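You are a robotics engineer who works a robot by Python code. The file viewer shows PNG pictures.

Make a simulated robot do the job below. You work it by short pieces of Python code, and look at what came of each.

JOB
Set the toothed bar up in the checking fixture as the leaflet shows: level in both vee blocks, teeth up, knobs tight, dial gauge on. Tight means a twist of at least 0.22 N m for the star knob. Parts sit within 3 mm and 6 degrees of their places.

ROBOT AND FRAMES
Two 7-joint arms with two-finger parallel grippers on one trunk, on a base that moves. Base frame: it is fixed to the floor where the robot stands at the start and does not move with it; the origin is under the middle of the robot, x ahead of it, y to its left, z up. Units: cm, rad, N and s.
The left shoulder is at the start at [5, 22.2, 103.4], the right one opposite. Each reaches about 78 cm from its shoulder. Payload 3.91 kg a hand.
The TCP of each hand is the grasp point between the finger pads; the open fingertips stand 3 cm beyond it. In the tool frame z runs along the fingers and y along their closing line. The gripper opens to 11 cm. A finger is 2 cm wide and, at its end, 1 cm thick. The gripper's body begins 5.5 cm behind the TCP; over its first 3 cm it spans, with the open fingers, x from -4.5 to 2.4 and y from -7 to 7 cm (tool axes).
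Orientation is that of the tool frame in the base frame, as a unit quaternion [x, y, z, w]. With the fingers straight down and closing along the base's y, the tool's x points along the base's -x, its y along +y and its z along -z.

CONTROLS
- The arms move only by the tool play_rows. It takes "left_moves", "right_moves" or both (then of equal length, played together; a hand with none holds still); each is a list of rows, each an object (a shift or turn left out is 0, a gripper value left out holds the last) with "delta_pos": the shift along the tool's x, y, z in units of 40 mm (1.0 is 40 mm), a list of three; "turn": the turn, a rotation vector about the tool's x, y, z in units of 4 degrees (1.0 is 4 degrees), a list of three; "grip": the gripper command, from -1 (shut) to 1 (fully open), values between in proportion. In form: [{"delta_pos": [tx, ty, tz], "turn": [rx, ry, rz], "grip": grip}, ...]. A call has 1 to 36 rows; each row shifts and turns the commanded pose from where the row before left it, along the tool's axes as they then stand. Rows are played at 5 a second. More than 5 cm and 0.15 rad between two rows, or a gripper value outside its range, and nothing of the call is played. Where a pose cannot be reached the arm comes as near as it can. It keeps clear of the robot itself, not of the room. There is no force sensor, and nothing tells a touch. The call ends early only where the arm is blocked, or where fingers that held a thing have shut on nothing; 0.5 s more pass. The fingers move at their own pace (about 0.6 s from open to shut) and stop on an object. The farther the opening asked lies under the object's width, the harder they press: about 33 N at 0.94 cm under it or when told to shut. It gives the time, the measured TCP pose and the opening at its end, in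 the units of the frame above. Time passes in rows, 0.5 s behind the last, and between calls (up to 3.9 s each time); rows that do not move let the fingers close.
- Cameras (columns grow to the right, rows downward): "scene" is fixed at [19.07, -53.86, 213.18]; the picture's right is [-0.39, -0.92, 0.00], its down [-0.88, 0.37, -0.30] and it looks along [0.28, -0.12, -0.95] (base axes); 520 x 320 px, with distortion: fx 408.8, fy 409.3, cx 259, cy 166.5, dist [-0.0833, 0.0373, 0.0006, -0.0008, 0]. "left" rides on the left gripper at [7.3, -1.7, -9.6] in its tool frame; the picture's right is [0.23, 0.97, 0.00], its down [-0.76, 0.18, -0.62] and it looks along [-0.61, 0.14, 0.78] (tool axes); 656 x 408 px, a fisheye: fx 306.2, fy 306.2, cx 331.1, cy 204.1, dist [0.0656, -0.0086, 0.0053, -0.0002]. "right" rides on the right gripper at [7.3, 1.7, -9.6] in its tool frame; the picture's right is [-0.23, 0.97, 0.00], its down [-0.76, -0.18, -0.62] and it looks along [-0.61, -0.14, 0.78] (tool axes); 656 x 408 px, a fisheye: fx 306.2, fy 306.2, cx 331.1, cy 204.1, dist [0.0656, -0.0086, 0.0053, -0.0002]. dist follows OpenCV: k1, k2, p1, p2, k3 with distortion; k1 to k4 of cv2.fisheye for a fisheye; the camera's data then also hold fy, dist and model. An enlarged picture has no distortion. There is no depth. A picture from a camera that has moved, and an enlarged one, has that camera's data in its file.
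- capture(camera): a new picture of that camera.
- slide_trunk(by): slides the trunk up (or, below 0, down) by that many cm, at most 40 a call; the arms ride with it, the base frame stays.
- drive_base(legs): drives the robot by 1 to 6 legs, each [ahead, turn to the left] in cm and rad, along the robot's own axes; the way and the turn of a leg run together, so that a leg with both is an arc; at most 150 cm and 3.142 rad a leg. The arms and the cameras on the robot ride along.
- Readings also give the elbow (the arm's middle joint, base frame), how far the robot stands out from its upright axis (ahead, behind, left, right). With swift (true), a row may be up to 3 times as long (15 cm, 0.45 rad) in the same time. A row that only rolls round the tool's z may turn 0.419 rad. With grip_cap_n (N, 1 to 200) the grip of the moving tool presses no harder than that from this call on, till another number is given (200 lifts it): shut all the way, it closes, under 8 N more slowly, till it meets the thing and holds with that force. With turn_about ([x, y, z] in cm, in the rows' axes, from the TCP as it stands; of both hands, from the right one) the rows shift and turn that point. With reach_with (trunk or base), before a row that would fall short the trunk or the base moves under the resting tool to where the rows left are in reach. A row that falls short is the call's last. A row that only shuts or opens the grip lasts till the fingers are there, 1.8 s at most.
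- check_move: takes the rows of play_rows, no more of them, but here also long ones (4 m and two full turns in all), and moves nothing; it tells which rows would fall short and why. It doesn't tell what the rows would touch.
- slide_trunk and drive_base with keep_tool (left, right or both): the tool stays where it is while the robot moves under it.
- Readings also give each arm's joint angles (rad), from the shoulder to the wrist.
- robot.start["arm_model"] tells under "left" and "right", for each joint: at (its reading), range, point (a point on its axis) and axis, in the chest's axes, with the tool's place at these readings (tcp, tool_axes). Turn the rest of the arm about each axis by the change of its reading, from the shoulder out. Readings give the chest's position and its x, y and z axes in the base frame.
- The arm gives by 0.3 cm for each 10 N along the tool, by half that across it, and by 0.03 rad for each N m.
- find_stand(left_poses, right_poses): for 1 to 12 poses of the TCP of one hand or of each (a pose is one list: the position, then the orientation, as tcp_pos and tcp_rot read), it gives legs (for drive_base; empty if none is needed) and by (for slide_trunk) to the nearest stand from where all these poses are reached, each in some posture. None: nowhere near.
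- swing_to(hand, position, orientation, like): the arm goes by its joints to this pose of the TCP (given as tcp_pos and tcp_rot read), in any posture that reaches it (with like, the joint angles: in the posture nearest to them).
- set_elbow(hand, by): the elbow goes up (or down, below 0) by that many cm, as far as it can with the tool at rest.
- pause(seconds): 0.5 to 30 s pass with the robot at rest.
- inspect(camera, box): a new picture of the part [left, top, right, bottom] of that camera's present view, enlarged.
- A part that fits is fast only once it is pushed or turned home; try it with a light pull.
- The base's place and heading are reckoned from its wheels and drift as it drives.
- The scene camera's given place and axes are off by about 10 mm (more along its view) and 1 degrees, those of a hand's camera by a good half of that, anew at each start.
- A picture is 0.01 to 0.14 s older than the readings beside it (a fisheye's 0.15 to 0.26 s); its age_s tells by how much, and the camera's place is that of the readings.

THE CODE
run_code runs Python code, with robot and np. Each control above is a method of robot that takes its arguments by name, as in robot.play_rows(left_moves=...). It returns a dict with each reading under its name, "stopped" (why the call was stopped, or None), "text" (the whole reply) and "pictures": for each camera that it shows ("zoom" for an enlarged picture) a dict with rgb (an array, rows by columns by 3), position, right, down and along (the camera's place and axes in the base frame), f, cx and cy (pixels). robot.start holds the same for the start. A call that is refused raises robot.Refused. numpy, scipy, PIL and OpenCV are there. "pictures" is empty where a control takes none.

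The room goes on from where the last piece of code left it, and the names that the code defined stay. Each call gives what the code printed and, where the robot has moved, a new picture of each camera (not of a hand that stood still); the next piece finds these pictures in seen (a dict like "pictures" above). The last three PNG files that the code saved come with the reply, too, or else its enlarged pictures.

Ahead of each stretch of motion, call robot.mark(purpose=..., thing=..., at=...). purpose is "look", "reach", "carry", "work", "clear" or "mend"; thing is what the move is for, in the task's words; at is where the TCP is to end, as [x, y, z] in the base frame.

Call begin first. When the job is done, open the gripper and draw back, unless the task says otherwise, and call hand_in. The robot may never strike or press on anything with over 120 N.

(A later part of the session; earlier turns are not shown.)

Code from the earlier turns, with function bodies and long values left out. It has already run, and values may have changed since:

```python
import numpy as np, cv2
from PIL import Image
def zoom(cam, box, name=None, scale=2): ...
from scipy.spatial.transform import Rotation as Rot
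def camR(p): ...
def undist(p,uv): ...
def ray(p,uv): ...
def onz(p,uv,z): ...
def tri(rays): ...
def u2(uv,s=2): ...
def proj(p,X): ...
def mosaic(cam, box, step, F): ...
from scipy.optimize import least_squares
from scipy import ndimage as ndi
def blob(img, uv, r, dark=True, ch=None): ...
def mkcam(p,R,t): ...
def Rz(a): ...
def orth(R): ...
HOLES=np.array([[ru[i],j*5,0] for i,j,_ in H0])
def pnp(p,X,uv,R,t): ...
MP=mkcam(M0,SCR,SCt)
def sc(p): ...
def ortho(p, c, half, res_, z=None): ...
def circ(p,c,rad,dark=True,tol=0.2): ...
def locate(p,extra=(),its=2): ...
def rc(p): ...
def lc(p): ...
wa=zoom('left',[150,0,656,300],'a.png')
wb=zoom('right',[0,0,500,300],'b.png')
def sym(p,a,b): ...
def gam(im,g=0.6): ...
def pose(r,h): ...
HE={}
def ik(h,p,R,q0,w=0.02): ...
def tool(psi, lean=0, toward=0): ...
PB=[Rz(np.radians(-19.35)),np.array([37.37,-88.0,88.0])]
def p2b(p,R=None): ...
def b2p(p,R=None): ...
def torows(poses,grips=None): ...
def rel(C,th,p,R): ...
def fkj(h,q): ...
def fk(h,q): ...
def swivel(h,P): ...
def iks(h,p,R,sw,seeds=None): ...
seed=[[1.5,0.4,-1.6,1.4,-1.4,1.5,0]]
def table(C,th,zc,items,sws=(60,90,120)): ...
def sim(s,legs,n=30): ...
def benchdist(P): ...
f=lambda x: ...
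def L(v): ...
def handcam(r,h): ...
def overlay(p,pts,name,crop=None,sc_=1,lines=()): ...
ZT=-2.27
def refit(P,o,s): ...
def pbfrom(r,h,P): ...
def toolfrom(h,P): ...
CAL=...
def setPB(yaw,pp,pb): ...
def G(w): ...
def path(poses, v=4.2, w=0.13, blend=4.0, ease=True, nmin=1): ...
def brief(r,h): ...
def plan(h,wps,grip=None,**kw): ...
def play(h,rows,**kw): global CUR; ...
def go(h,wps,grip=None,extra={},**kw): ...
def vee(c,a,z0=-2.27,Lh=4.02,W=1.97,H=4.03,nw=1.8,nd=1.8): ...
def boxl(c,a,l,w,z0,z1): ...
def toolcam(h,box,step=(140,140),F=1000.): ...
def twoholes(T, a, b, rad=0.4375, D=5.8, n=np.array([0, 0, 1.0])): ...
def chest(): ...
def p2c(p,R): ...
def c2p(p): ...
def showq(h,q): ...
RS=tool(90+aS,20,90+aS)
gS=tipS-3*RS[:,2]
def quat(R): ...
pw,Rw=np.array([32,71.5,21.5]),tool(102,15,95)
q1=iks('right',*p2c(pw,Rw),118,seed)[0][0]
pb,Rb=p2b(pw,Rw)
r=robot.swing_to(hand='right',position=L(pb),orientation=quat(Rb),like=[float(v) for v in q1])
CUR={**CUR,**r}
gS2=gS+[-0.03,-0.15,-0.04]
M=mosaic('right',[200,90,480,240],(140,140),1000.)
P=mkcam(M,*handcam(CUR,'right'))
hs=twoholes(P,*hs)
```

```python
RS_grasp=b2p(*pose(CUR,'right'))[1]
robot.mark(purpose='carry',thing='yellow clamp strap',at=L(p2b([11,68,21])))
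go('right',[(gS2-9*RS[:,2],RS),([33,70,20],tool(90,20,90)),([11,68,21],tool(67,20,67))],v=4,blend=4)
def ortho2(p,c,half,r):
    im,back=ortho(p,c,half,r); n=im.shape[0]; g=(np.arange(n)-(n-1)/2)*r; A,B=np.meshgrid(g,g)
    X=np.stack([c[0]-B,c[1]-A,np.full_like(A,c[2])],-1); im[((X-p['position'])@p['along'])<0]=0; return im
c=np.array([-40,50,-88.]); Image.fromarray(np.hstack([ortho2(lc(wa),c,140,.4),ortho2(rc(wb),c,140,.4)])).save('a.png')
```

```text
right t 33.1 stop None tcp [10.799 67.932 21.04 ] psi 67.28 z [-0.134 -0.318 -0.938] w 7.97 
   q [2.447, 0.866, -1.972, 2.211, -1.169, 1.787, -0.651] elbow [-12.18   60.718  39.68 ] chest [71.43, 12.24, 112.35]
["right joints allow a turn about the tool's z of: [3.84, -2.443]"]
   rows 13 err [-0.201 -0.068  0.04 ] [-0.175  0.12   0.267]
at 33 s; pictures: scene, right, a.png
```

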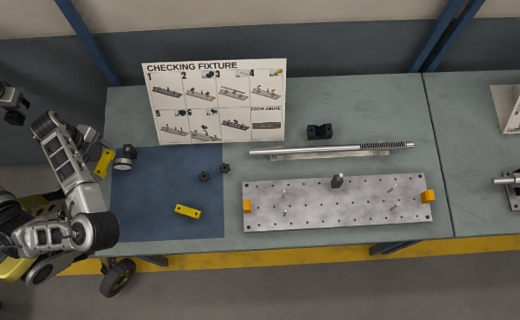

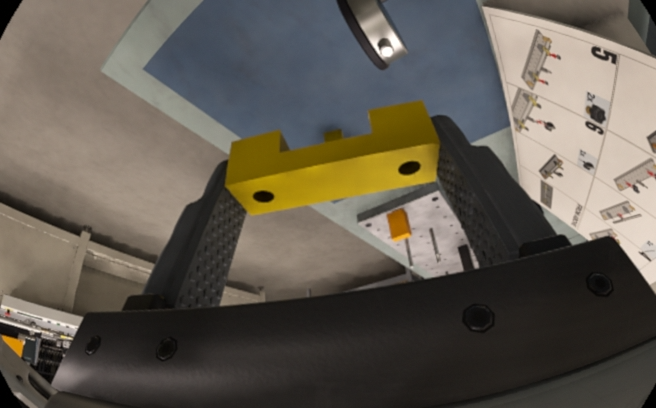

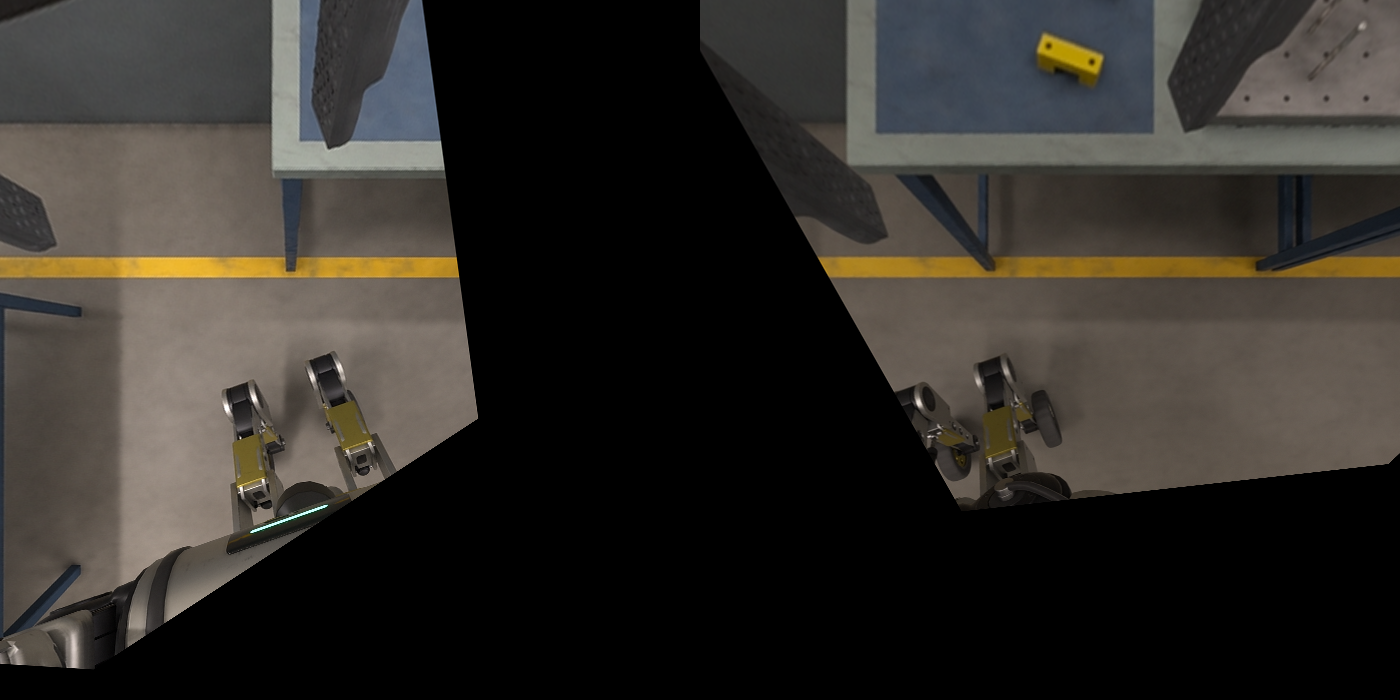

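```python
def robot_p():
    x,y,t=CUR['robot x, y, heading']; p=b2p([x,y,0]); return np.array([p[0],p[1],t-np.arctan2(PB[0][1,0],PB[0][0,0])])
s0=robot_p(); print(s0,CUR['stands out'])
body={n:(Rz(-s0[2])@(b2p(CUR[n])-[s0[0],s0[1],0])) for n in ['left_elbow','right_elbow','left_tcp_pos','right_tcp_pos']}; print(body)
goal=np.array([-38,0,np.radians(-20)])
def mk(x): return [[-20,0.42],[-28,-0.42],[26,float(x[0])],[float(x[1]),0],[24,float(x[2])]]
x=least_squares(lambda x: sim(s0,mk(x))[-1]-goal,[-1,90,1.4]).x; legs=mk(x); P=sim(s0,legs); print(legs); print(P[29::30]); print('bench',benchdist(P)[:120].min())
for n,b in body.items():
    Q=np.array([Rz(t)@b+[x_,y_,0] for x_,y_,t in P]); print(n,'xmax',Q[:,0].max(),'xmin',Q[:,0].min(),'rack',np.hypot(np.maximum(Q[:,0]+22,0),np.maximum(158-Q[:,1],0)).min())
```

```text
[ -0.161 106.805  -0.666] [37.9, 29.3, 47.2, 50.4]
{'left_elbow': array([24.651, 40.805, 38.06 ]), 'right_elbow': array([ 19.02 , -43.666,  39.68 ]), 'left_tcp_pos': array([29.805, 12.244, 16.11 ]), 'right_tcp_pos': array([ 32.633, -23.798,  21.04 ])}
[[-20, 0.42], [-28, -0.42], [26, -1.0782466871542407], [86.82735991892994, 0], [24, 1.3950731946600268]]
[[-17.987 115.546  -0.246]
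 [-42.943 127.783  -0.666]
 [-34.087 104.661  -1.744]
 [-49.063  19.135  -1.744]
 [-38.      0.     -0.349]]
bench 26.271259167157645
left_elbow xmax 43.66407737906374 xmin -13.121023173607831 rack 27.161445471646978
right_elbow xmax -10.168721728642208 xmin -95.35468875359194 rack 64.54234295945776
left_tcp_pos xmax 30.433258328434714 xmin -42.143087917756404 rack 40.27769499687695
right_tcp_pos xmax 10.823526935251724 xmin -78.13234670560533 rack 69.09049892568358
at 33 s; pictures: none, as the robot has not moved
```

```python
def mk(x): return [[-21,0.46],[-32,-0.5],[23,float(x[0])],[float(x[1]),0],[22,float(x[2])]]
x=least_squares(lambda x: sim(s0,mk(x))[-1]-goal,[-1,90,1.4]).x; legs=mk(x); P=sim(s0,legs); print(legs); print(P[29::30]); bd=benchdist(P)[:120].min(); print('bench',bd, benchdist(P)[60:120].min())
b=body['left_elbow']; Q=np.array([Rz(t)@b+[x_,y_,0] for x_,y_,t in P]); rk=np.hypot(np.maximum(Q[:,0]+22,0),np.maximum(158-Q[:,1],0)).min(); print(rk)
if bd>29.5 and rk>15:
    robot.mark(purpose='carry',thing='vee block',at=L(p2b([0,17,3.6])))
    r=robot.drive_base(legs=legs[:4]); CUR={**CUR,**r}; print(r['text']); print(robot_p())
```

```text
[[-21, 0.46], [-32, -0.5], [23, -0.9689660608152969], [92.18573315782143, 0], [22, 1.3257925683211342]]
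[[-19.03  115.594  -0.206]
 [-47.464 129.536  -0.706]
 [-39.254 109.005  -1.675]
 [-48.83   17.318  -1.675]
 [-38.      0.     -0.349]]
bench 30.190443879310976 30.190443879310976
23.881912525276455
time_s: 40.9
left_tcp_pos: [62.75, 28.57, 104.15]
left_tcp_rot: [0.244, 0.97, -0.001, 0.0]
left_gripper_width: 3.98
left_joint angles: [2.203, 0.737, -1.794, 2.267, -1.08, 1.447, -1.199]
left_elbow: [83.51, 48.48, 125.73]
right_tcp_pos: [34.33, 6.31, 109.08]
right_tcp_rot: [0.896, 0.409, -0.155, 0.071]
right_gripper_width: 7.97
right_joint angles: [2.443, 0.869, -1.969, 2.211, -1.171, 1.784, -0.653]
right_elbow: [10.05, 6.52, 127.76]
trunk travel left (down, up): [-36.6, 11.7]
robot x, y, heading: [36.15, 46.61, -0.989]
stands out: [38.0, 29.3, 47.2, 50.5]
chest position: [36.24, 46.28, 112.43]
chest axes: [[0.5496, -0.8354, -0.0005], [0.8354, 0.5496, -0.0001], [0.0004, -0.0003, 1.0]]
stopped in leg 2: the robot was blocked (the scanner: something stands in the base's way); the commanded pose is now the measured one
[-44.277 127.841  -0.665]
at 41 s; pictures: scene, right, left
```

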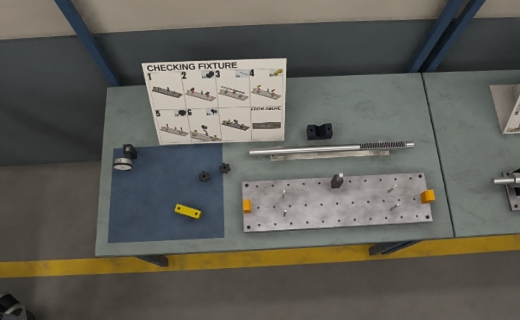

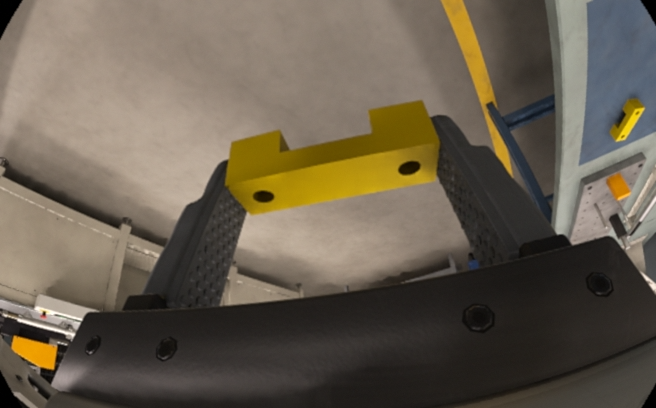

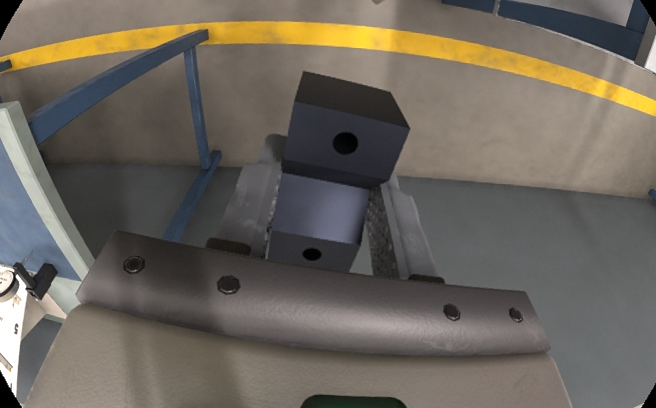

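```python
s0=robot_p()
def mk(x): return [[10,float(x[0])],[float(x[1]),0],[22,float(x[2])]]
x=least_squares(lambda x: sim(s0,mk(x))[-1]-goal,[-1,90,1.4]).x; legs=mk(x); P=sim(s0,legs); print(legs); print(P[29::30]); bd=benchdist(P)[:60].min(); print('bench',bd)
if bd>31:
    r=robot.drive_base(legs=legs[:2]); CUR={**CUR,**r}; print(r['text']); print(robot_p())
```

```text
[[10, -0.9900179837123134], [102.15587219328113, 0], [22, 1.3058444912181113]]
[[-40.444 119.043  -1.655]
 [-49.027  17.248  -1.655]
 [-38.     -0.     -0.349]]
bench 31.613746711053743
time_s: 48.8
left_tcp_pos: [-4.57, -87.1, 104.33]
left_tcp_rot: [0.679, 0.734, -0.001, -0.001]
left_gripper_width: 3.98
left_joint angles: [2.201, 0.737, -1.794, 2.267, -1.08, 1.449, -1.199]
left_elbow: [23.7, -93.82, 125.88]
right_tcp_pos: [-38.62, -75.07, 109.0]
right_tcp_rot: [0.983, -0.07, -0.171, -0.011]
right_gripper_width: 7.97
right_joint angles: [2.442, 0.869, -1.967, 2.211, -1.171, 1.784, -0.653]
right_elbow: [-51.72, -54.61, 127.54]
trunk travel left (down, up): [-36.6, 11.7]
robot x, y, heading: [-3.96, -55.49, -1.986]
stands out: [37.9, 29.3, 47.2, 50.5]
chest position: [-3.88, -55.08, 112.35]
chest axes: [[-0.405, -0.9143, 0.0001], [0.9143, -0.405, -0.0001], [0.0002, 0.0001, 1.0]]
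[-49.784  18.283  -1.662]
at 49 s; pictures: scene, right, left
```

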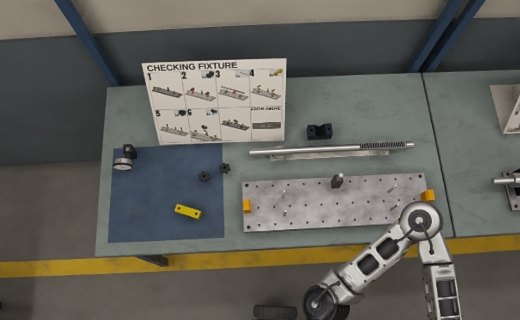

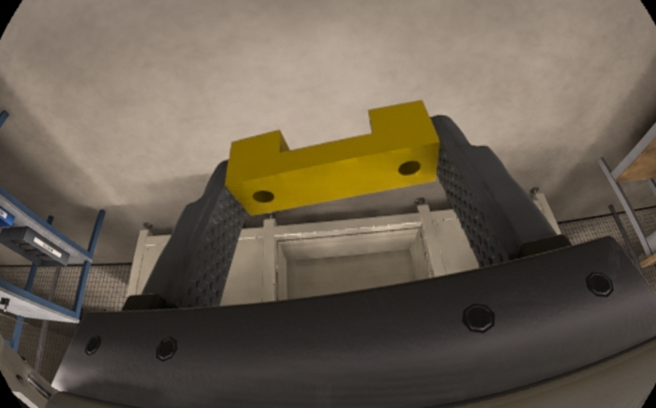

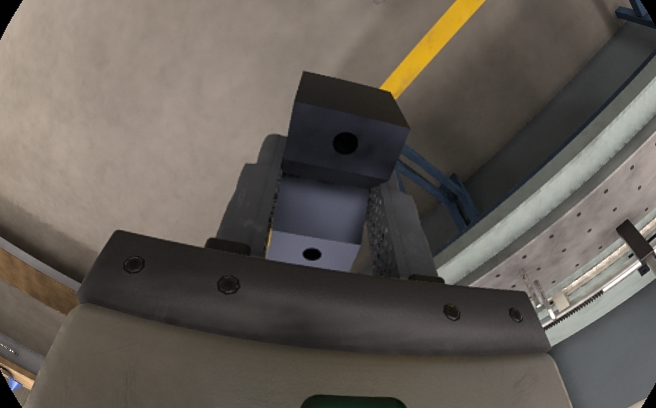

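```python
M=mosaic('left',[470,90,656,340],(130,130),600.); P=mkcam(M,*handcam(CUR,'left'))
STUDS=np.array([[-2.9,17,6.7],[2.9,17,7.5],[-2.9,-17,6.7],[2.9,-17,7.5]])
def studlines(): return [np.array([s,[s[0],s[1],0]]) for s in STUDS]+boxl((6.25,0),0,2.6,2.6,0,7.4)+boxl((0.75,0),0,16.3,59.8,-2.3,0)
overlay(P,HOLES,'a.png',lines=studlines()); print(M['rgb'].shape)
```

```text
(946, 730, 3)
at 49 s; pictures: a.png
```

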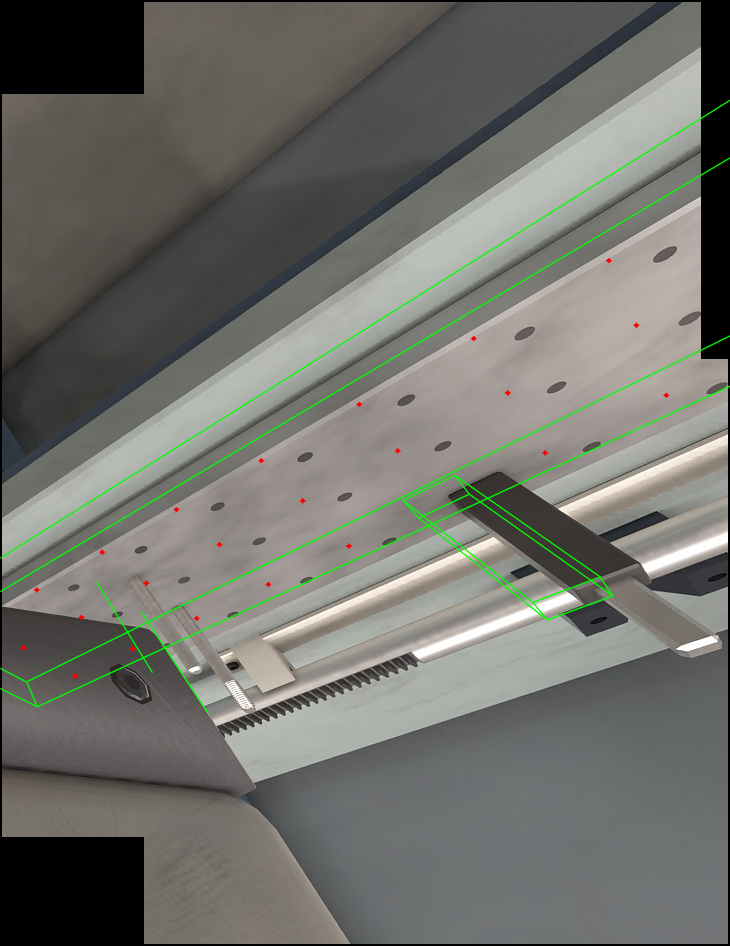

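```python
def relocate(P,pairs):
    U=proj(P,HOLES); X=np.array([HOLES[np.argmin(np.linalg.norm(U-a,axis=1))] for a,b in pairs])
    R,t,e=pnp(P,X,np.array([b for a,b in pairs],float),camR(P),P['position']); print(e.std())
    P,X,U,e=locate(mkcam(P,R,t)); print(len(X),e.std()); return P
def usePB(h,P,at=(0,0,0)):
    Rb,tb=pbfrom(CUR,h,P); eu=np.degrees(Rot.from_matrix(Rb).as_euler('ZYX')); setPB(eu[0],at,Rb@np.array(at,float)+tb); print('PB',eu,PB[1])
P=relocate(P,[((359,404),(406,399)),((609,260),(665,254)),((102,552),(141,549)),((219,545),(259,541)),((507,393),(556,387)),((545,452),(591,447)),((268,584),(307,580))])
CAL['left'].append((2,pose(CUR,'left'),(camR(P),P['position'])))
usePB('left',P); s0=robot_p(); print(s0)
def mk(x): return [[float(x[0]),0],[float(x[1]),float(x[2])]]
x=least_squares(lambda x: sim(s0,mk(x))[-1]-goal,[0,22,1.3]).x; print(x)
x=least_squares(lambda x: (sim(s0,[x])[-1]-goal)*[1,.5,30],[22,1.3]).x; print(x,sim(s0,[x])[-1])
```

```text
0.3224594689050895
18 0.03700956357253335
PB [-17.973   0.194   0.098] [ 39.712 -87.666  87.996]
[-51.469  17.13   -1.672]
[-3.761 26.527  1.323]
[25.078  1.338] [-38.971  -2.476  -0.334]
at 49 s; pictures: none, as the robot has not moved
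```

```python
r=robot.drive_base(legs=[[25,1.37]]); CUR={**CUR,**r}; brief(CUR,'left'); print(robot_p())
M=mosaic('left',[40,0,640,300],(160,160),700.); P=mkcam(M,*handcam(CUR,'left'))
overlay(P,HOLES,'a.png',lines=studlines(),sc_=0.6); print(M['rgb'].shape)
```

```text
left t 52.6 stop None tcp [-7.341  1.105 16.284] psi -169.71 z [ 0.003 -0.003 -1.   ] w 3.98 
   q [2.201, 0.738, -1.792, 2.267, -1.08, 1.449, -1.199] elbow [-3.386 29.585 37.704] chest [2.04, -77.05, 112.37]
[-38.714  -1.966  -0.319]
(1889, 2578, 3)
at 53 s; pictures: scene, right, left, a.png
```

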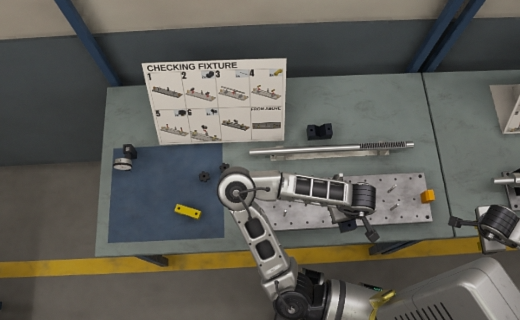

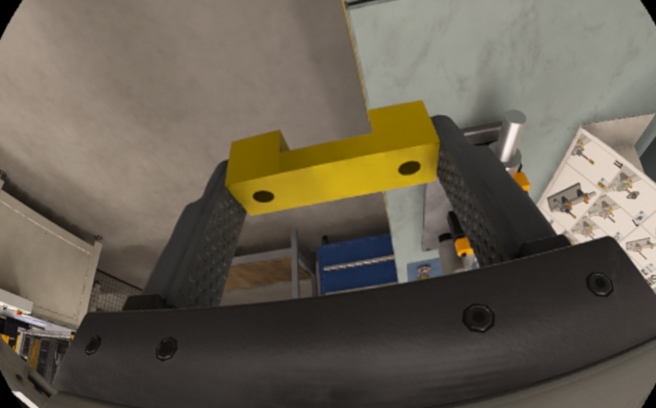

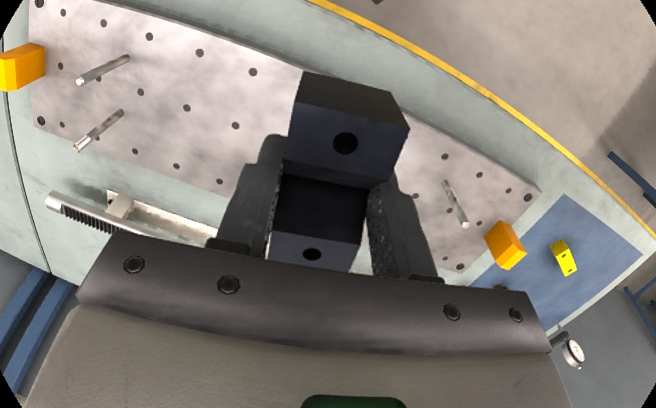

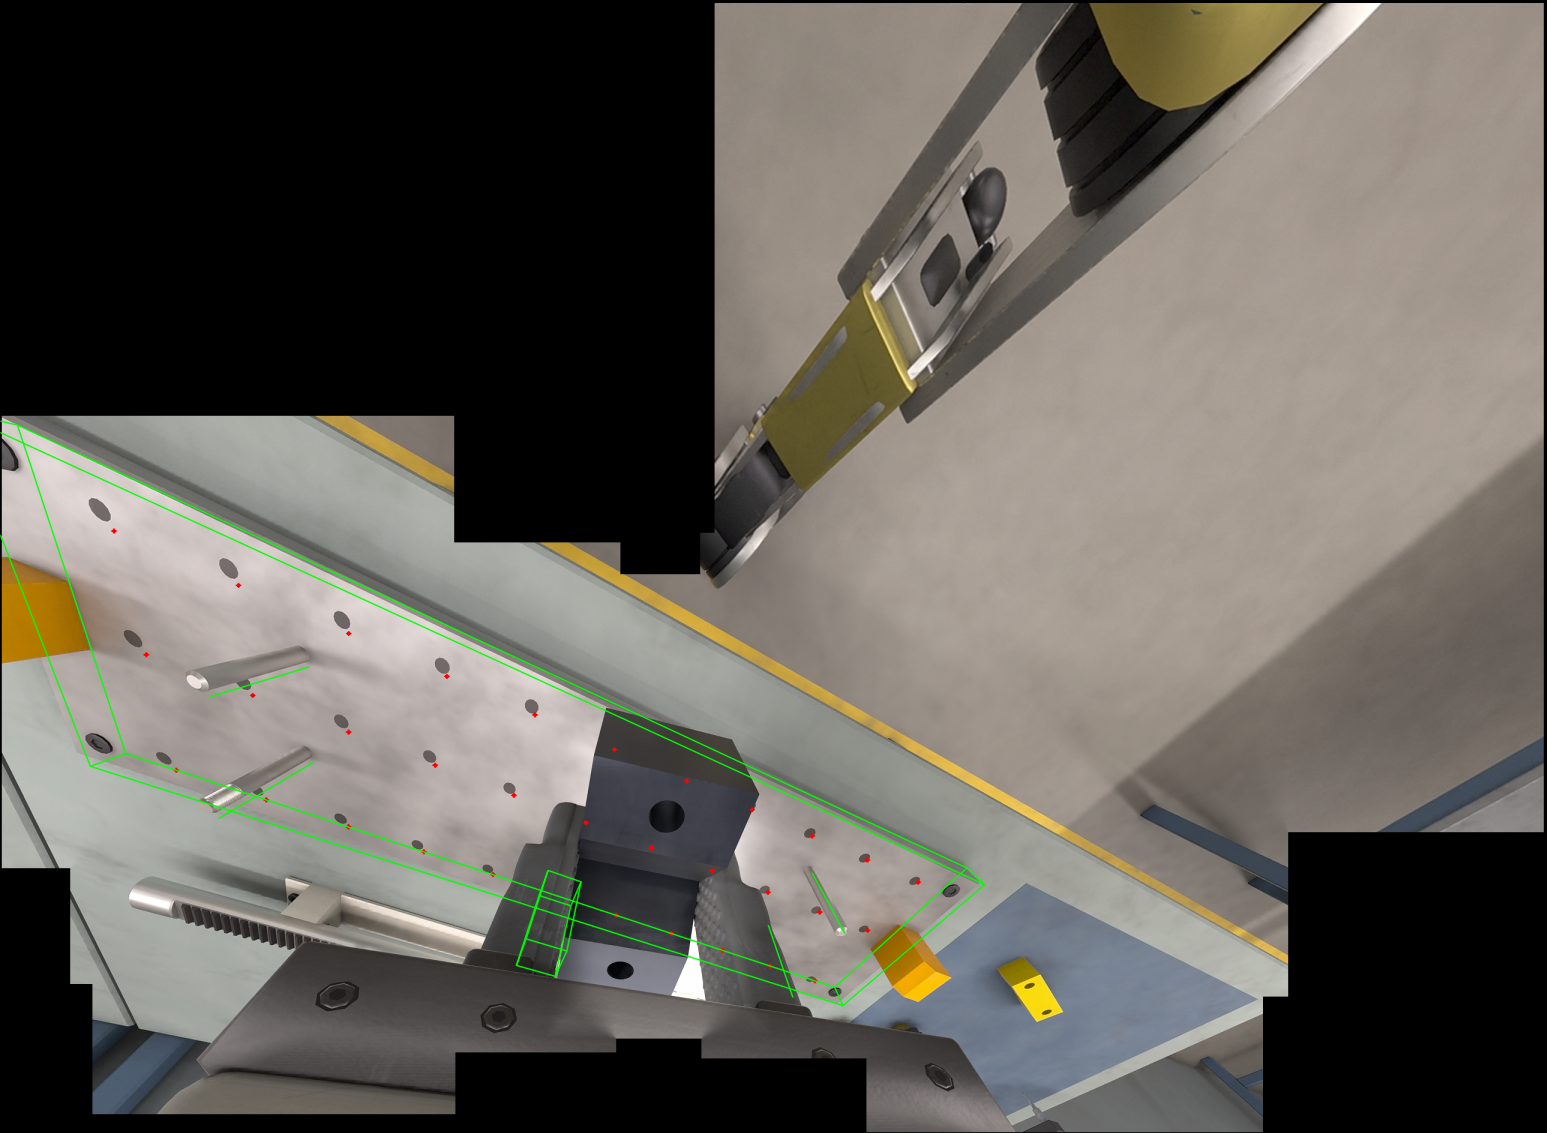

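```python
s=0.6
P=relocate(P,[(u2(a,s),u2(b,s)) for a,b in [((114,531),(99,509)),((535,715),(531,706)),((514,795),(509,788)),((348,827),(340,818)),((812,836),(810,833)),((918,882),(914,881)),((867,930),(864,929)),((146,654),(133,638))]])
CAL['left'].append((3,pose(CUR,'left'),(camR(P),P['position'])))
usePB('left',P); print(robot_p())
for n,uv,suv in [('RF',(194,682),(1905,946)),('LF',(842,931),(1223,982)),('RB',(208,805),(1891,830))]: print(n,tri([ray(P,u2(uv,s)),ray(MP,suv)]))
PF1=P
robot.mark(purpose='carry',thing='vee block',at=L(p2b([0,17,3.66])))
go('left',[([-1.5,14.5,14.5],tool(181)),([-0.07,16.98,11.8],tool(180))],v=3.5,blend=2.5)
```

```text
0.4614413123768985
19 0.051713646200852253
PB [-18.767   0.043  -0.143] [ 39.303 -87.919  88.014]
[-38.377  -2.131  -0.305]
RF (array([ -2.884, -17.003,   6.869]), [0.009737034914433736, 0.009737034914440876])
LF (array([-2.932, 16.964,  6.801]), [0.02881928368745421, 0.028819283687451406])
RB (array([  2.991, -17.11 ,   7.269]), [0.016524175415019306, 0.01652417541502071])
left t 54.4 stop None tcp [-0.117 17.058 11.816] psi -179.99 z [ 0.    -0.002 -1.   ] w 3.98 
   q [2.143, 1.36, -1.93, 2.279, -1.353, 1.648, -1.932] elbow [-12.158  43.141  28.396] chest [2.09, -77.05, 112.34]
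["left joints allow a turn about the tool's z of: [1.047, -4.887]"]
   rows 7 err [-0.047  0.078  0.016] [-0.113 -0.019  0.012]
at 54 s; pictures: scene, left
```

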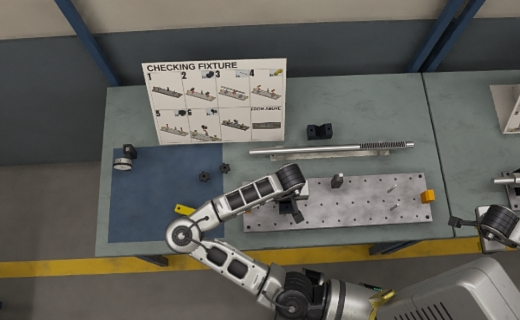

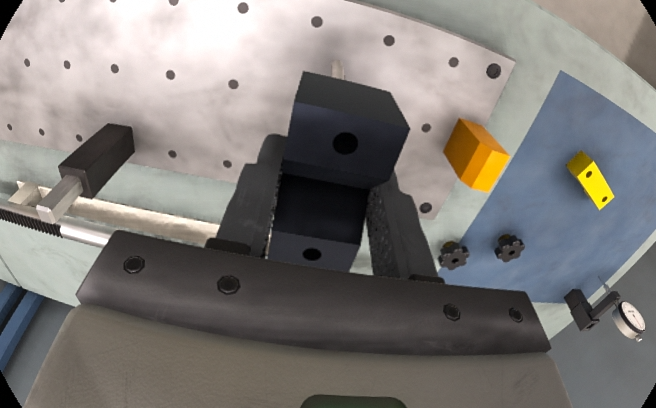

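```python
def edgepts(P,edges,R,t,rng=6,n=14,thr=1.0):
    g=P['rgb'].astype(np.float32); out=[]
    for a,b in edges:
        a=np.array(a,float);b=np.array(b,float); s=np.linspace(.1,.9,n)[:,None]; X=a+s*(b-a); U=proj(P,X@R.T+t)
        d=U[-1]-U[0]; d/=np.linalg.norm(d); nn=np.array([-d[1],d[0]]); k=np.arange(-rng-3,rng+3.01,.25)
        for x,u in zip(X,U):
            if not(12<u[0]<g.shape[1]-12 and 12<u[1]<g.shape[0]-12): continue
            q=u+k[:,None,None]*nn+np.arange(-3,4)[None,:,None]*d
            v=np.stack([ndi.map_coordinates(g[...,c],[q[...,1],q[...,0]],order=1).mean(1) for c in range(3)],-1)
            e=np.linalg.norm(ndi.gaussian_filter1d(v,3,axis=0,order=1),axis=1)*4; e[:12]=0;e[-12:]=0; i=e.argmax()
            if e[i]>thr: out.append((x,u+k[i]*nn,nn))
    return out
def fitpose(P,edges,R,t,holes=(),rad=.44,rngs=(8,3),upright=False):
    for rng in rngs:
        o=edgepts(P,edges,R,t,rng); X=np.array([a for a,_,_ in o]);U=np.array([a for _,a,_ in o]);N=np.array([a for _,_,a in o])
        Q=mkcam(P,R.T@camR(P),R.T@(P['position']-t)); hx=[];hu=[]
        for h in holes:
            b=circ(Q,np.array(h,float),rad,tol=.25)
            if b is not None: hx.append(h);hu.append(proj(Q,b[0])[0])
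        def res(x):
            R2=Rot.from_rotvec(x[:3]).as_matrix()@R; r=((proj(P,X@R2.T+x[3:])-U)*N).sum(1)
            if hx: r=np.r_[r,3*(proj(P,np.array(hx)@R2.T+x[3:])-hu).ravel()]
            if upright: r=np.r_[r,np.tile(R2[:2,2]*3000,30)]
            return r
        s=least_squares(res,np.r_[0,0,0,t],loss='cauchy',f_scale=0.7); R=Rot.from_rotvec(s.x[:3]).as_matrix()@R;t=s.x[3:]
    print('fit n',len(o),'holes',len(hx),'med',round(float(np.median(np.abs(s.fun))),2)); return R,t
VE=[((4,-2,0),(4,2,0)),((4,-2,-4),(4,2,-4)),((4,-2,0),(4,-2,-4)),((4,2,0),(4,2,-4)),((4,2,0),(1.8,2,0)),((4,-2,0),(1.8,-2,0)),((1.8,-2,0),(1.8,2,0)),((-1.8,-2,0),(-1.8,2,0)),((-1.8,2,0),(-3.5,2,0)),((-1.8,-2,0),(-3.5,-2,0))]
HH=[(2.9,0,0),(-2.9,0,0)]; FL=np.diag([1.,-1,-1])
def look(h,box=[60,0,560,290],step=(150,150),F=900.,guess=None,stand=3):
    M=mosaic(h,box,step,F); P,X,U,e=locate(mkcam(M,*(guess or handcam(CUR,h))),its=3)
    p,R=toolfrom(h,P); p0,R0_=b2p(*pose(CUR,h))
    print('plate holes',len(X),'rms',None if e is None else round(e.std(),2),'tcp seen',p,'minus read',p-p0,np.degrees(Rot.from_matrix(R@R0_.T).as_rotvec()))
    if e is not None and stand is not None: CAL[h].append((stand,pose(CUR,h),(camR(P),P['position'])))
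    return P
def report(R,t,H):
    print('part top',t,'up',R[:,2],'yaw %.2f'%np.degrees(np.arctan2(R[1,0],R[0,0])),'hole bottoms',R@[2.9,0,-H]+t,R@[-2.9,0,-H]+t)
P=look('left'); T=mkcam(P,*HE['left'])
INH=fitpose(T,VE,FL,np.array([-0.068,0.024,-0.343]),HH); print(np.degrees(Rot.from_matrix(INH[0]@FL).as_rotvec()),INH[1])
p,R=toolfrom('left',P); report(R@INH[0],R@INH[1]+p,4)
overlay(P,HOLES,'a.png',lines=studlines()+[np.array(e)@(R@INH[0]).T+R@INH[1]+p for e in VE],sc_=0.6);
```

```text
plate holes 15 rms 0.06 tcp seen [-0.138 16.984 11.831] minus read [-0.021 -0.074  0.016] [ 0.184 -0.024  0.134]
fit n 139 holes 2 med 0.03
[0.044 0.297 0.002] [-0.045  0.019 -0.379]
part top [-0.093 17.003 12.21 ] up [ 0.004 -0.     1.   ] yaw -179.86 hole bottoms [-3.011 16.997  8.223] [ 2.789 17.012  8.197]
at 54 s; pictures: a.png
```

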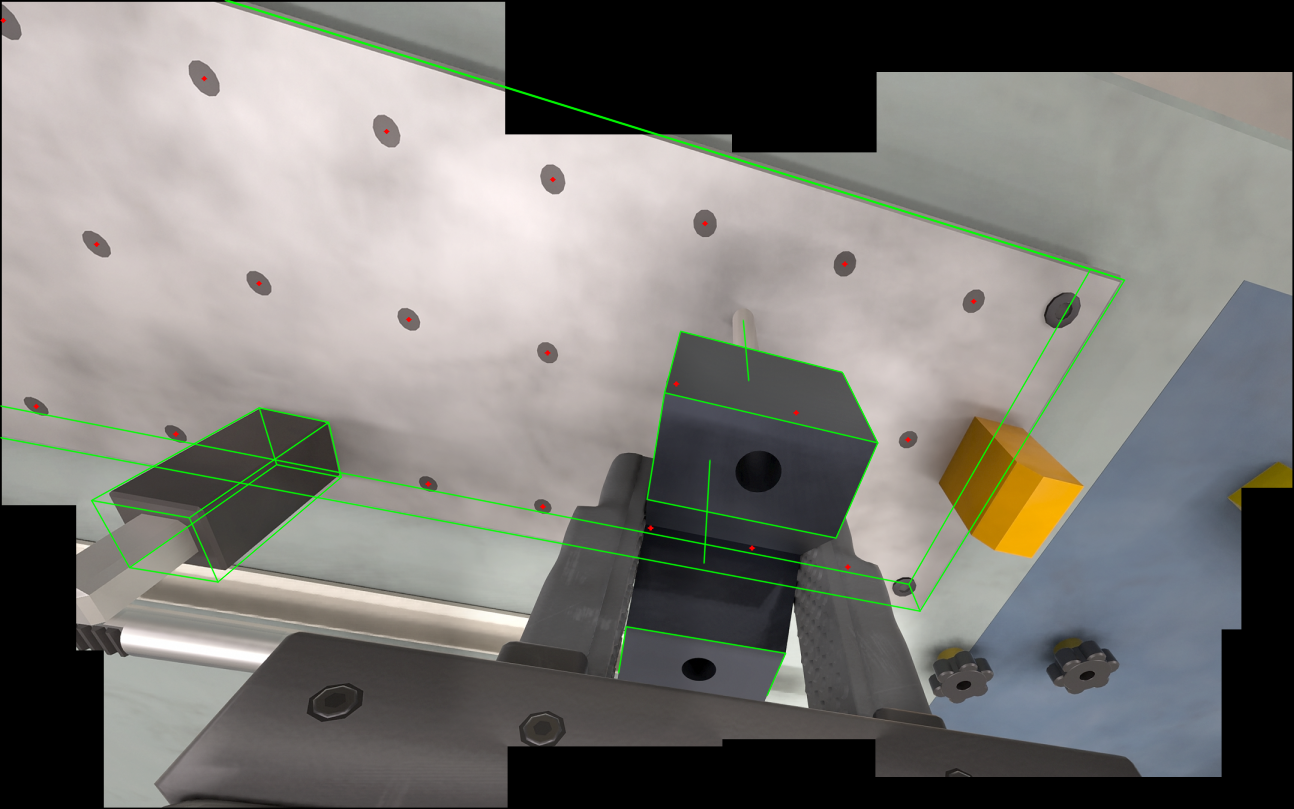

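```python
def tool_for(INH,R,t):
    Rt=R@INH[0].T; return np.array(t,float)-Rt@INH[1],Rt
def servo(h,P,INH,parts,**kw):
    ps=[toolfrom(h,P)]+[tool_for(INH,R,t) for R,t in parts]
    return play(h,torows(ps),**kw)
def check(h,E,H,**kw):
    global P,INH
    P=look(h,**kw); T=mkcam(P,*HE[h]); old=INH; INH=fitpose(T,E,*INH,HH); print('slip',INH[1]-old[1],np.degrees(Rot.from_matrix(INH[0]@old[0].T).as_rotvec()))
    p,R=toolfrom(h,P); report(R@INH[0],R@INH[1]+p,H)
    overlay(P,HOLES,'a.png',lines=[np.array(e)@(R@INH[0]).T+R@INH[1]+p for e in E],sc_=0.45)
RP=Rz(np.pi)
servo('left',P,INH,[(RP,[0,17,4+z]) for z in (8.0,7.75,7.45,7.1,6.7,6.3)])
check('left',VE,4)
```

```text
left t 56.3 stop None tcp [ 0.139 17.082  9.886] psi -179.99 z [ 0.002 -0.002 -1.   ] w 3.98 
   q [2.094, 1.365, -1.953, 2.292, -1.408, 1.602, -1.932] elbow [-12.059  43.439  27.656] chest [1.9, -77.17, 112.28]
["left joints allow a turn about the tool's z of: [1.047, -4.887]"]
plate holes 14 rms 0.05 tcp seen [-0.086 16.937  9.855] minus read [-0.225 -0.144 -0.031] [ 0.17  -0.186 -0.192]
fit n 140 holes 2 med 0.03
slip [-0.     0.001 -0.001] [0.012 0.044 0.005]
part top [-0.042 16.957 10.235] up [ 0. -0.  1.] yaw 179.81 hole bottoms [-2.944 16.968  6.236] [ 2.856 16.949  6.233]
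at 56 s; pictures: scene, left, a.png
```

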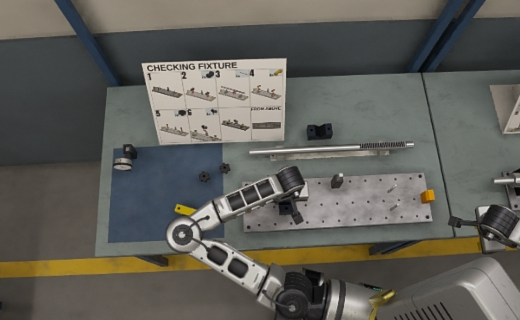

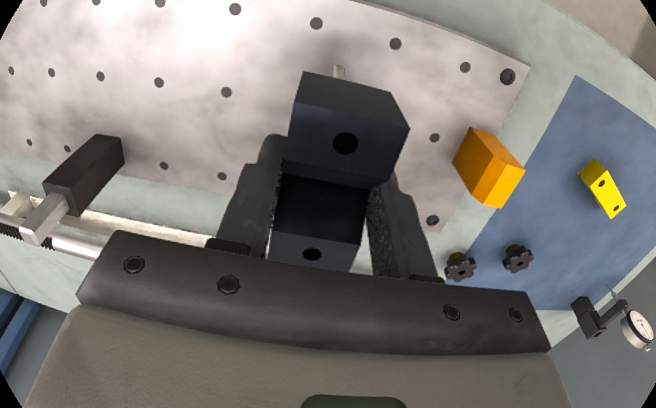

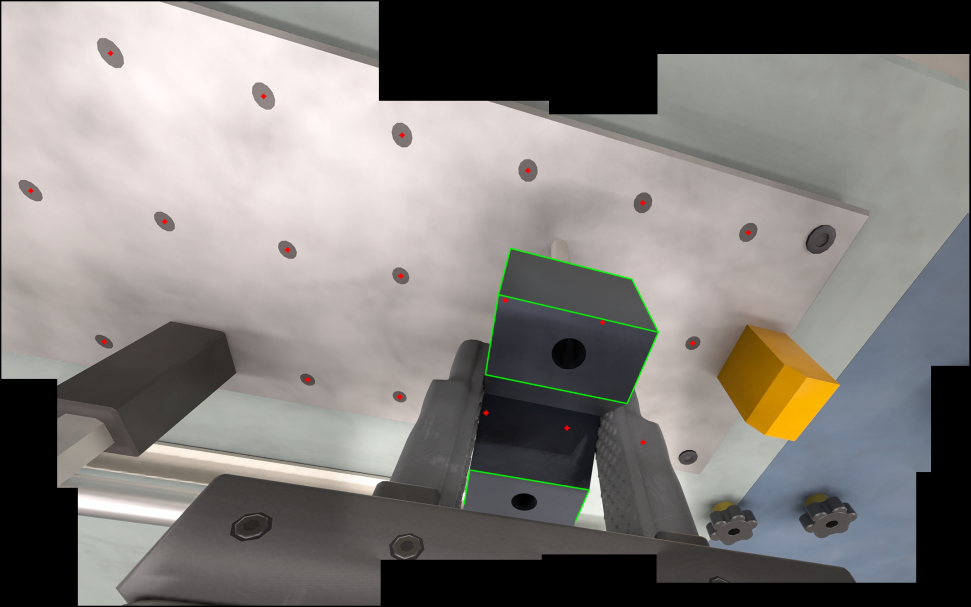

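```python
servo('left',P,INH,[(RP,[0,17,4+z]) for z in (5.7,4.8,3.8,2.8,1.8,0.9,0.3,-0.1)])
check('left',VE,4)
```

```text
left t 58.2 stop None tcp [ 0.057 17.106  3.576] psi -179.99 z [ 0.002 -0.002 -1.   ] w 3.98 
   q [1.934, 1.37, -2.032, 2.304, -1.588, 1.445, -1.922] elbow [-11.823  43.181  26.396] chest [1.91, -77.17, 112.28]
["left joints allow a turn about the tool's z of: [1.047, -4.887]"]
plate holes 11 rms 0.04 tcp seen [-0.091 16.961  3.974] minus read [-0.148 -0.145  0.399] [ 0.188 -0.195 -0.141]
fit n 139 holes 0 med 0.02
slip [-0.001 -0.     0.   ] [-0.006 -0.011 -0.001]
part top [-0.047 16.98   4.354] up [ 0.    -0.001  1.   ] yaw 179.86 hole bottoms [-2.947 16.99   0.354] [ 2.853 16.977  0.354]
at 58 s; pictures: scene, left, a.png
```

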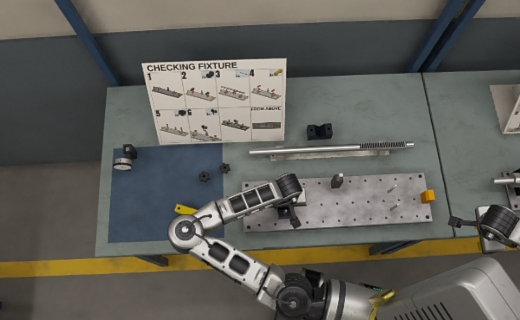

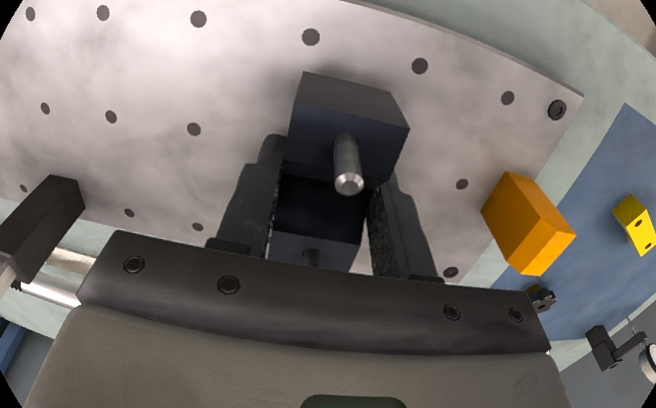

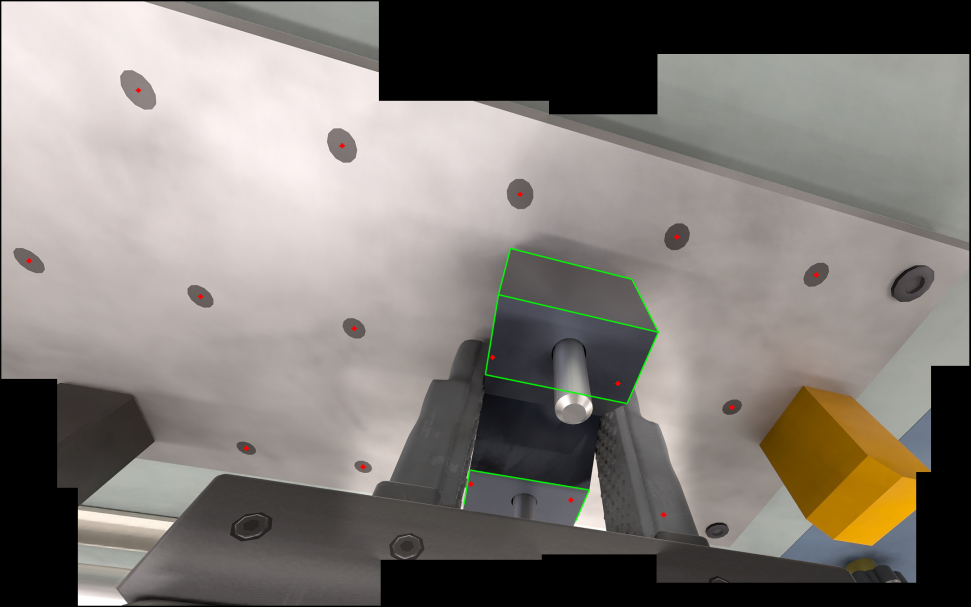

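```python
check('left',VE,4,stand=None); CAL['left'].pop()
z=sc(zoom('scene',[250,180,336,233])); overlay(z,[],'b.png',sc_=2,lines=vee((0,17),0,z0=0,Lh=4,W=2,H=4));
```

```text
plate holes 11 rms 0.05 tcp seen [-0.091 16.961  3.974] minus read [-0.148 -0.146  0.399] [ 0.188 -0.195 -0.142]
fit n 139 holes 0 med 0.02
slip [-0.001 -0.     0.   ] [-0.001  0.009  0.005]
part top [-0.046 16.98   4.353] up [ 0.    -0.001  1.   ] yaw 179.86 hole bottoms [-2.947 16.99   0.354] [ 2.853 16.976  0.353]
at 58 s; pictures: a.png, b.png
```

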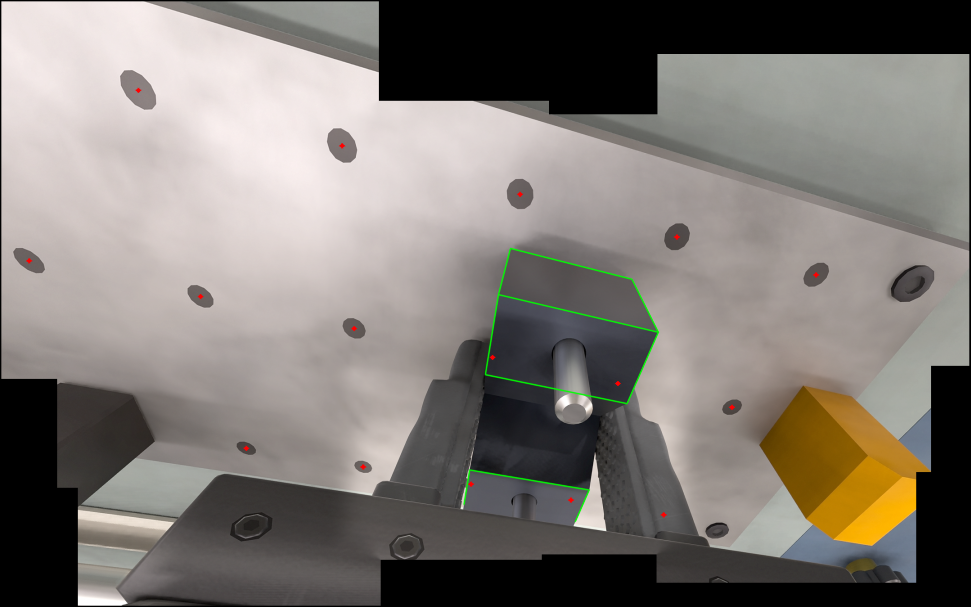

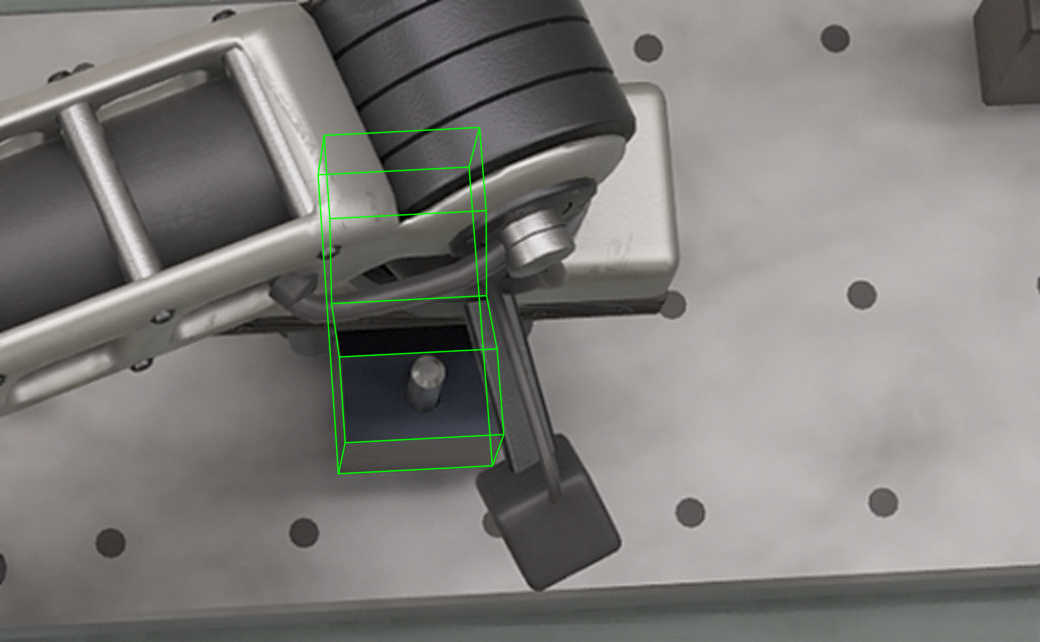

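```python
robot.mark(purpose='work',thing='vee block',at=L(p2b([0,17,3.62])))
play('left',[{'delta_pos':[0,0,0.075]},{'delta_pos':[0,0,0.075]}])
check('left',VE,4,stand=None,guess=(camR(P),P['position']-[0,0,0.2]))
```

```text
left t 58.8 stop None tcp [ 0.057 17.106  3.576] psi -179.99 z [ 0.002  0.    -1.   ] w 3.98 
   q [1.929, 1.368, -2.03, 2.3, -1.59, 1.443, -1.923] elbow [-11.667  43.033  26.166] chest [1.96, -77.08, 112.5]
["left joints allow a turn about the tool's z of: [1.047, -4.887]"]
plate holes 11 rms 0.08 tcp seen [-0.097 16.976  3.608] minus read [-0.154 -0.13   0.032] [-0.    -0.183 -0.108]
fit n 138 holes 0 med 0.06
slip [-0.001  0.001  0.002] [ 0.007 -0.004 -0.004]
part top [-0.052 16.997  3.985] up [0.001 0.001 1.   ] yaw 179.90 hole bottoms [-2.954 17.    -0.013] [ 2.846 16.989 -0.017]
at 59 s; pictures: scene, a.png
```

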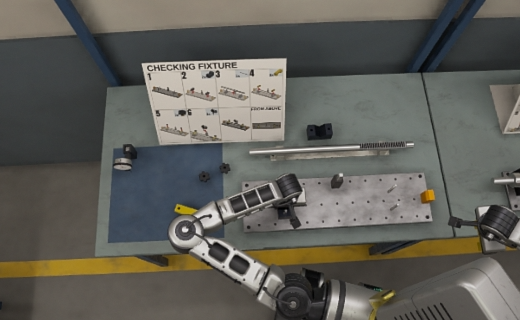

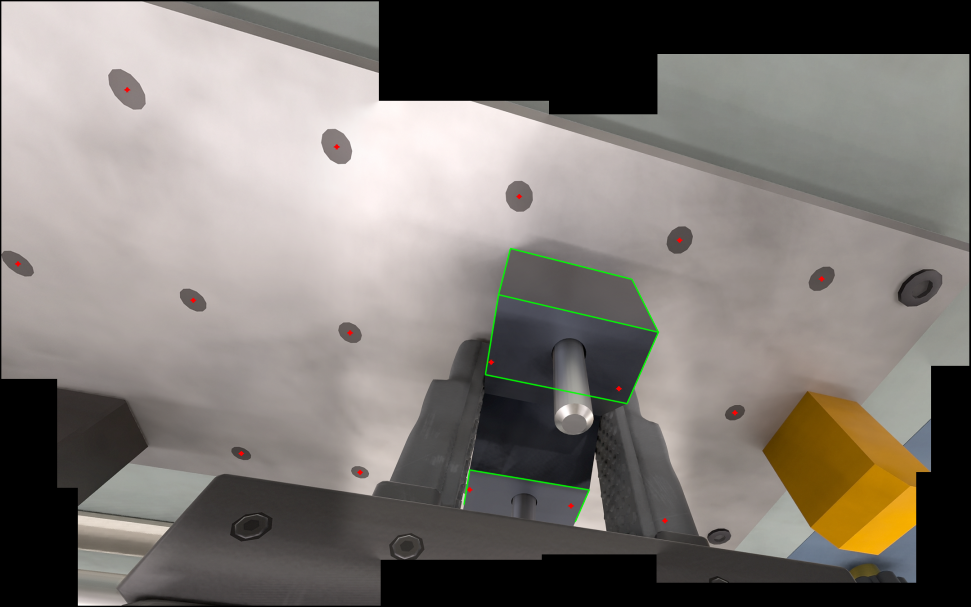

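```python
play('left',[{'delta_pos':[0,0,-0.15]},{'delta_pos':[0,0,-0.0875]},{}])
check('left',VE,4,stand=None,guess=(camR(P),P['position']+[0,0,0.1]))
```

```text
left t 59.4 stop None tcp [ 0.114 16.999  3.826] psi -179.99 z [ 0.002  0.    -1.   ] w 3.98 
   q [1.936, 1.368, -2.019, 2.304, -1.581, 1.456, -1.92] elbow [-11.667  43.033  26.166] chest [2.15, -77.02, 112.45]
["left joints allow a turn about the tool's z of: [1.047, -4.887]"]
plate holes 11 rms 0.05 tcp seen [-0.085 16.944  3.683] minus read [-0.199 -0.056 -0.143] [ 0.082 -0.182 -0.038]
fit n 138 holes 0 med 0.05
slip [ 0.002  0.    -0.002] [-0.007  0.026 -0.003]
part top [-0.041 16.964  4.063] up [ 0.001 -0.001  1.   ] yaw 179.97 hole bottoms [-2.946 16.969  0.066] [ 2.854 16.967  0.06 ]
at 59 s; pictures: scene, a.png
```

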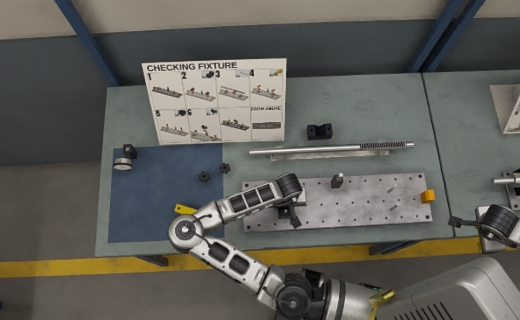

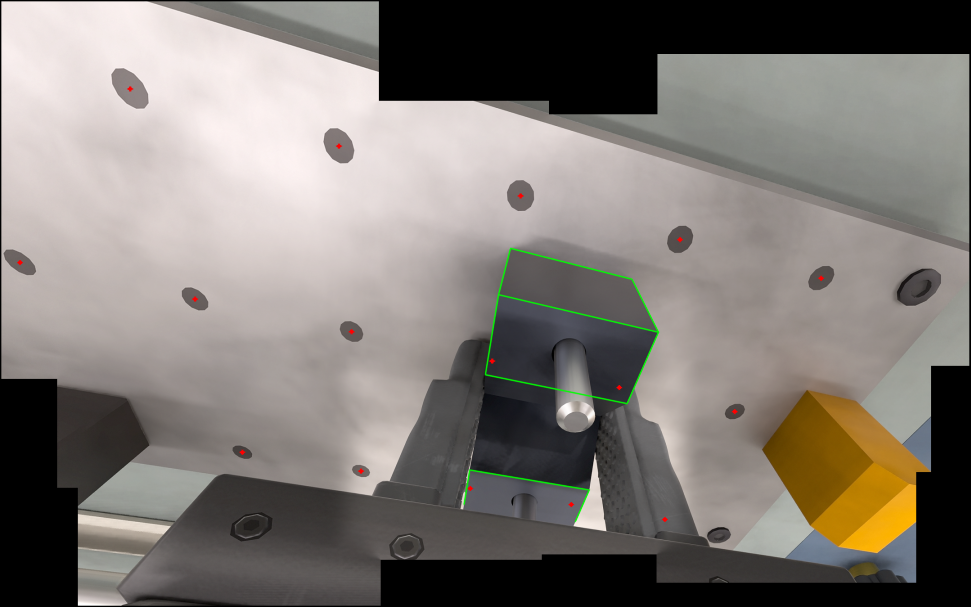

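```python
def settle():
    global CUR
    r=robot.pause(seconds=0.5); CUR={**CUR,**r}
settle(); brief(CUR,'left')
check('left',VE,4,stand=None,guess=(camR(P),P['position']+[0,0,0.1]))
```

```text
left t 59.9 stop None tcp [ 0.114 16.999  3.826] psi -179.99 z [ 0.  0. -1.] w 3.98 
   q [1.934, 1.368, -2.019, 2.304, -1.581, 1.456, -1.92] elbow [-11.667  43.033  26.166] chest [2.15, -77.02, 112.46]
plate holes 11 rms 0.05 tcp seen [-0.086 16.943  3.894] minus read [-0.2   -0.056  0.068] [ 0.117 -0.271 -0.044]
fit n 138 holes 0 med 0.03
slip [-0.    -0.001  0.001] [0.01  0.004 0.015]
part top [-0.041 16.963  4.273] up [ 0.002 -0.001  1.   ] yaw 179.95 hole bottoms [-2.948 16.969  0.278] [ 2.852 16.964  0.268]
at 60 s; pictures: scene, a.png
```

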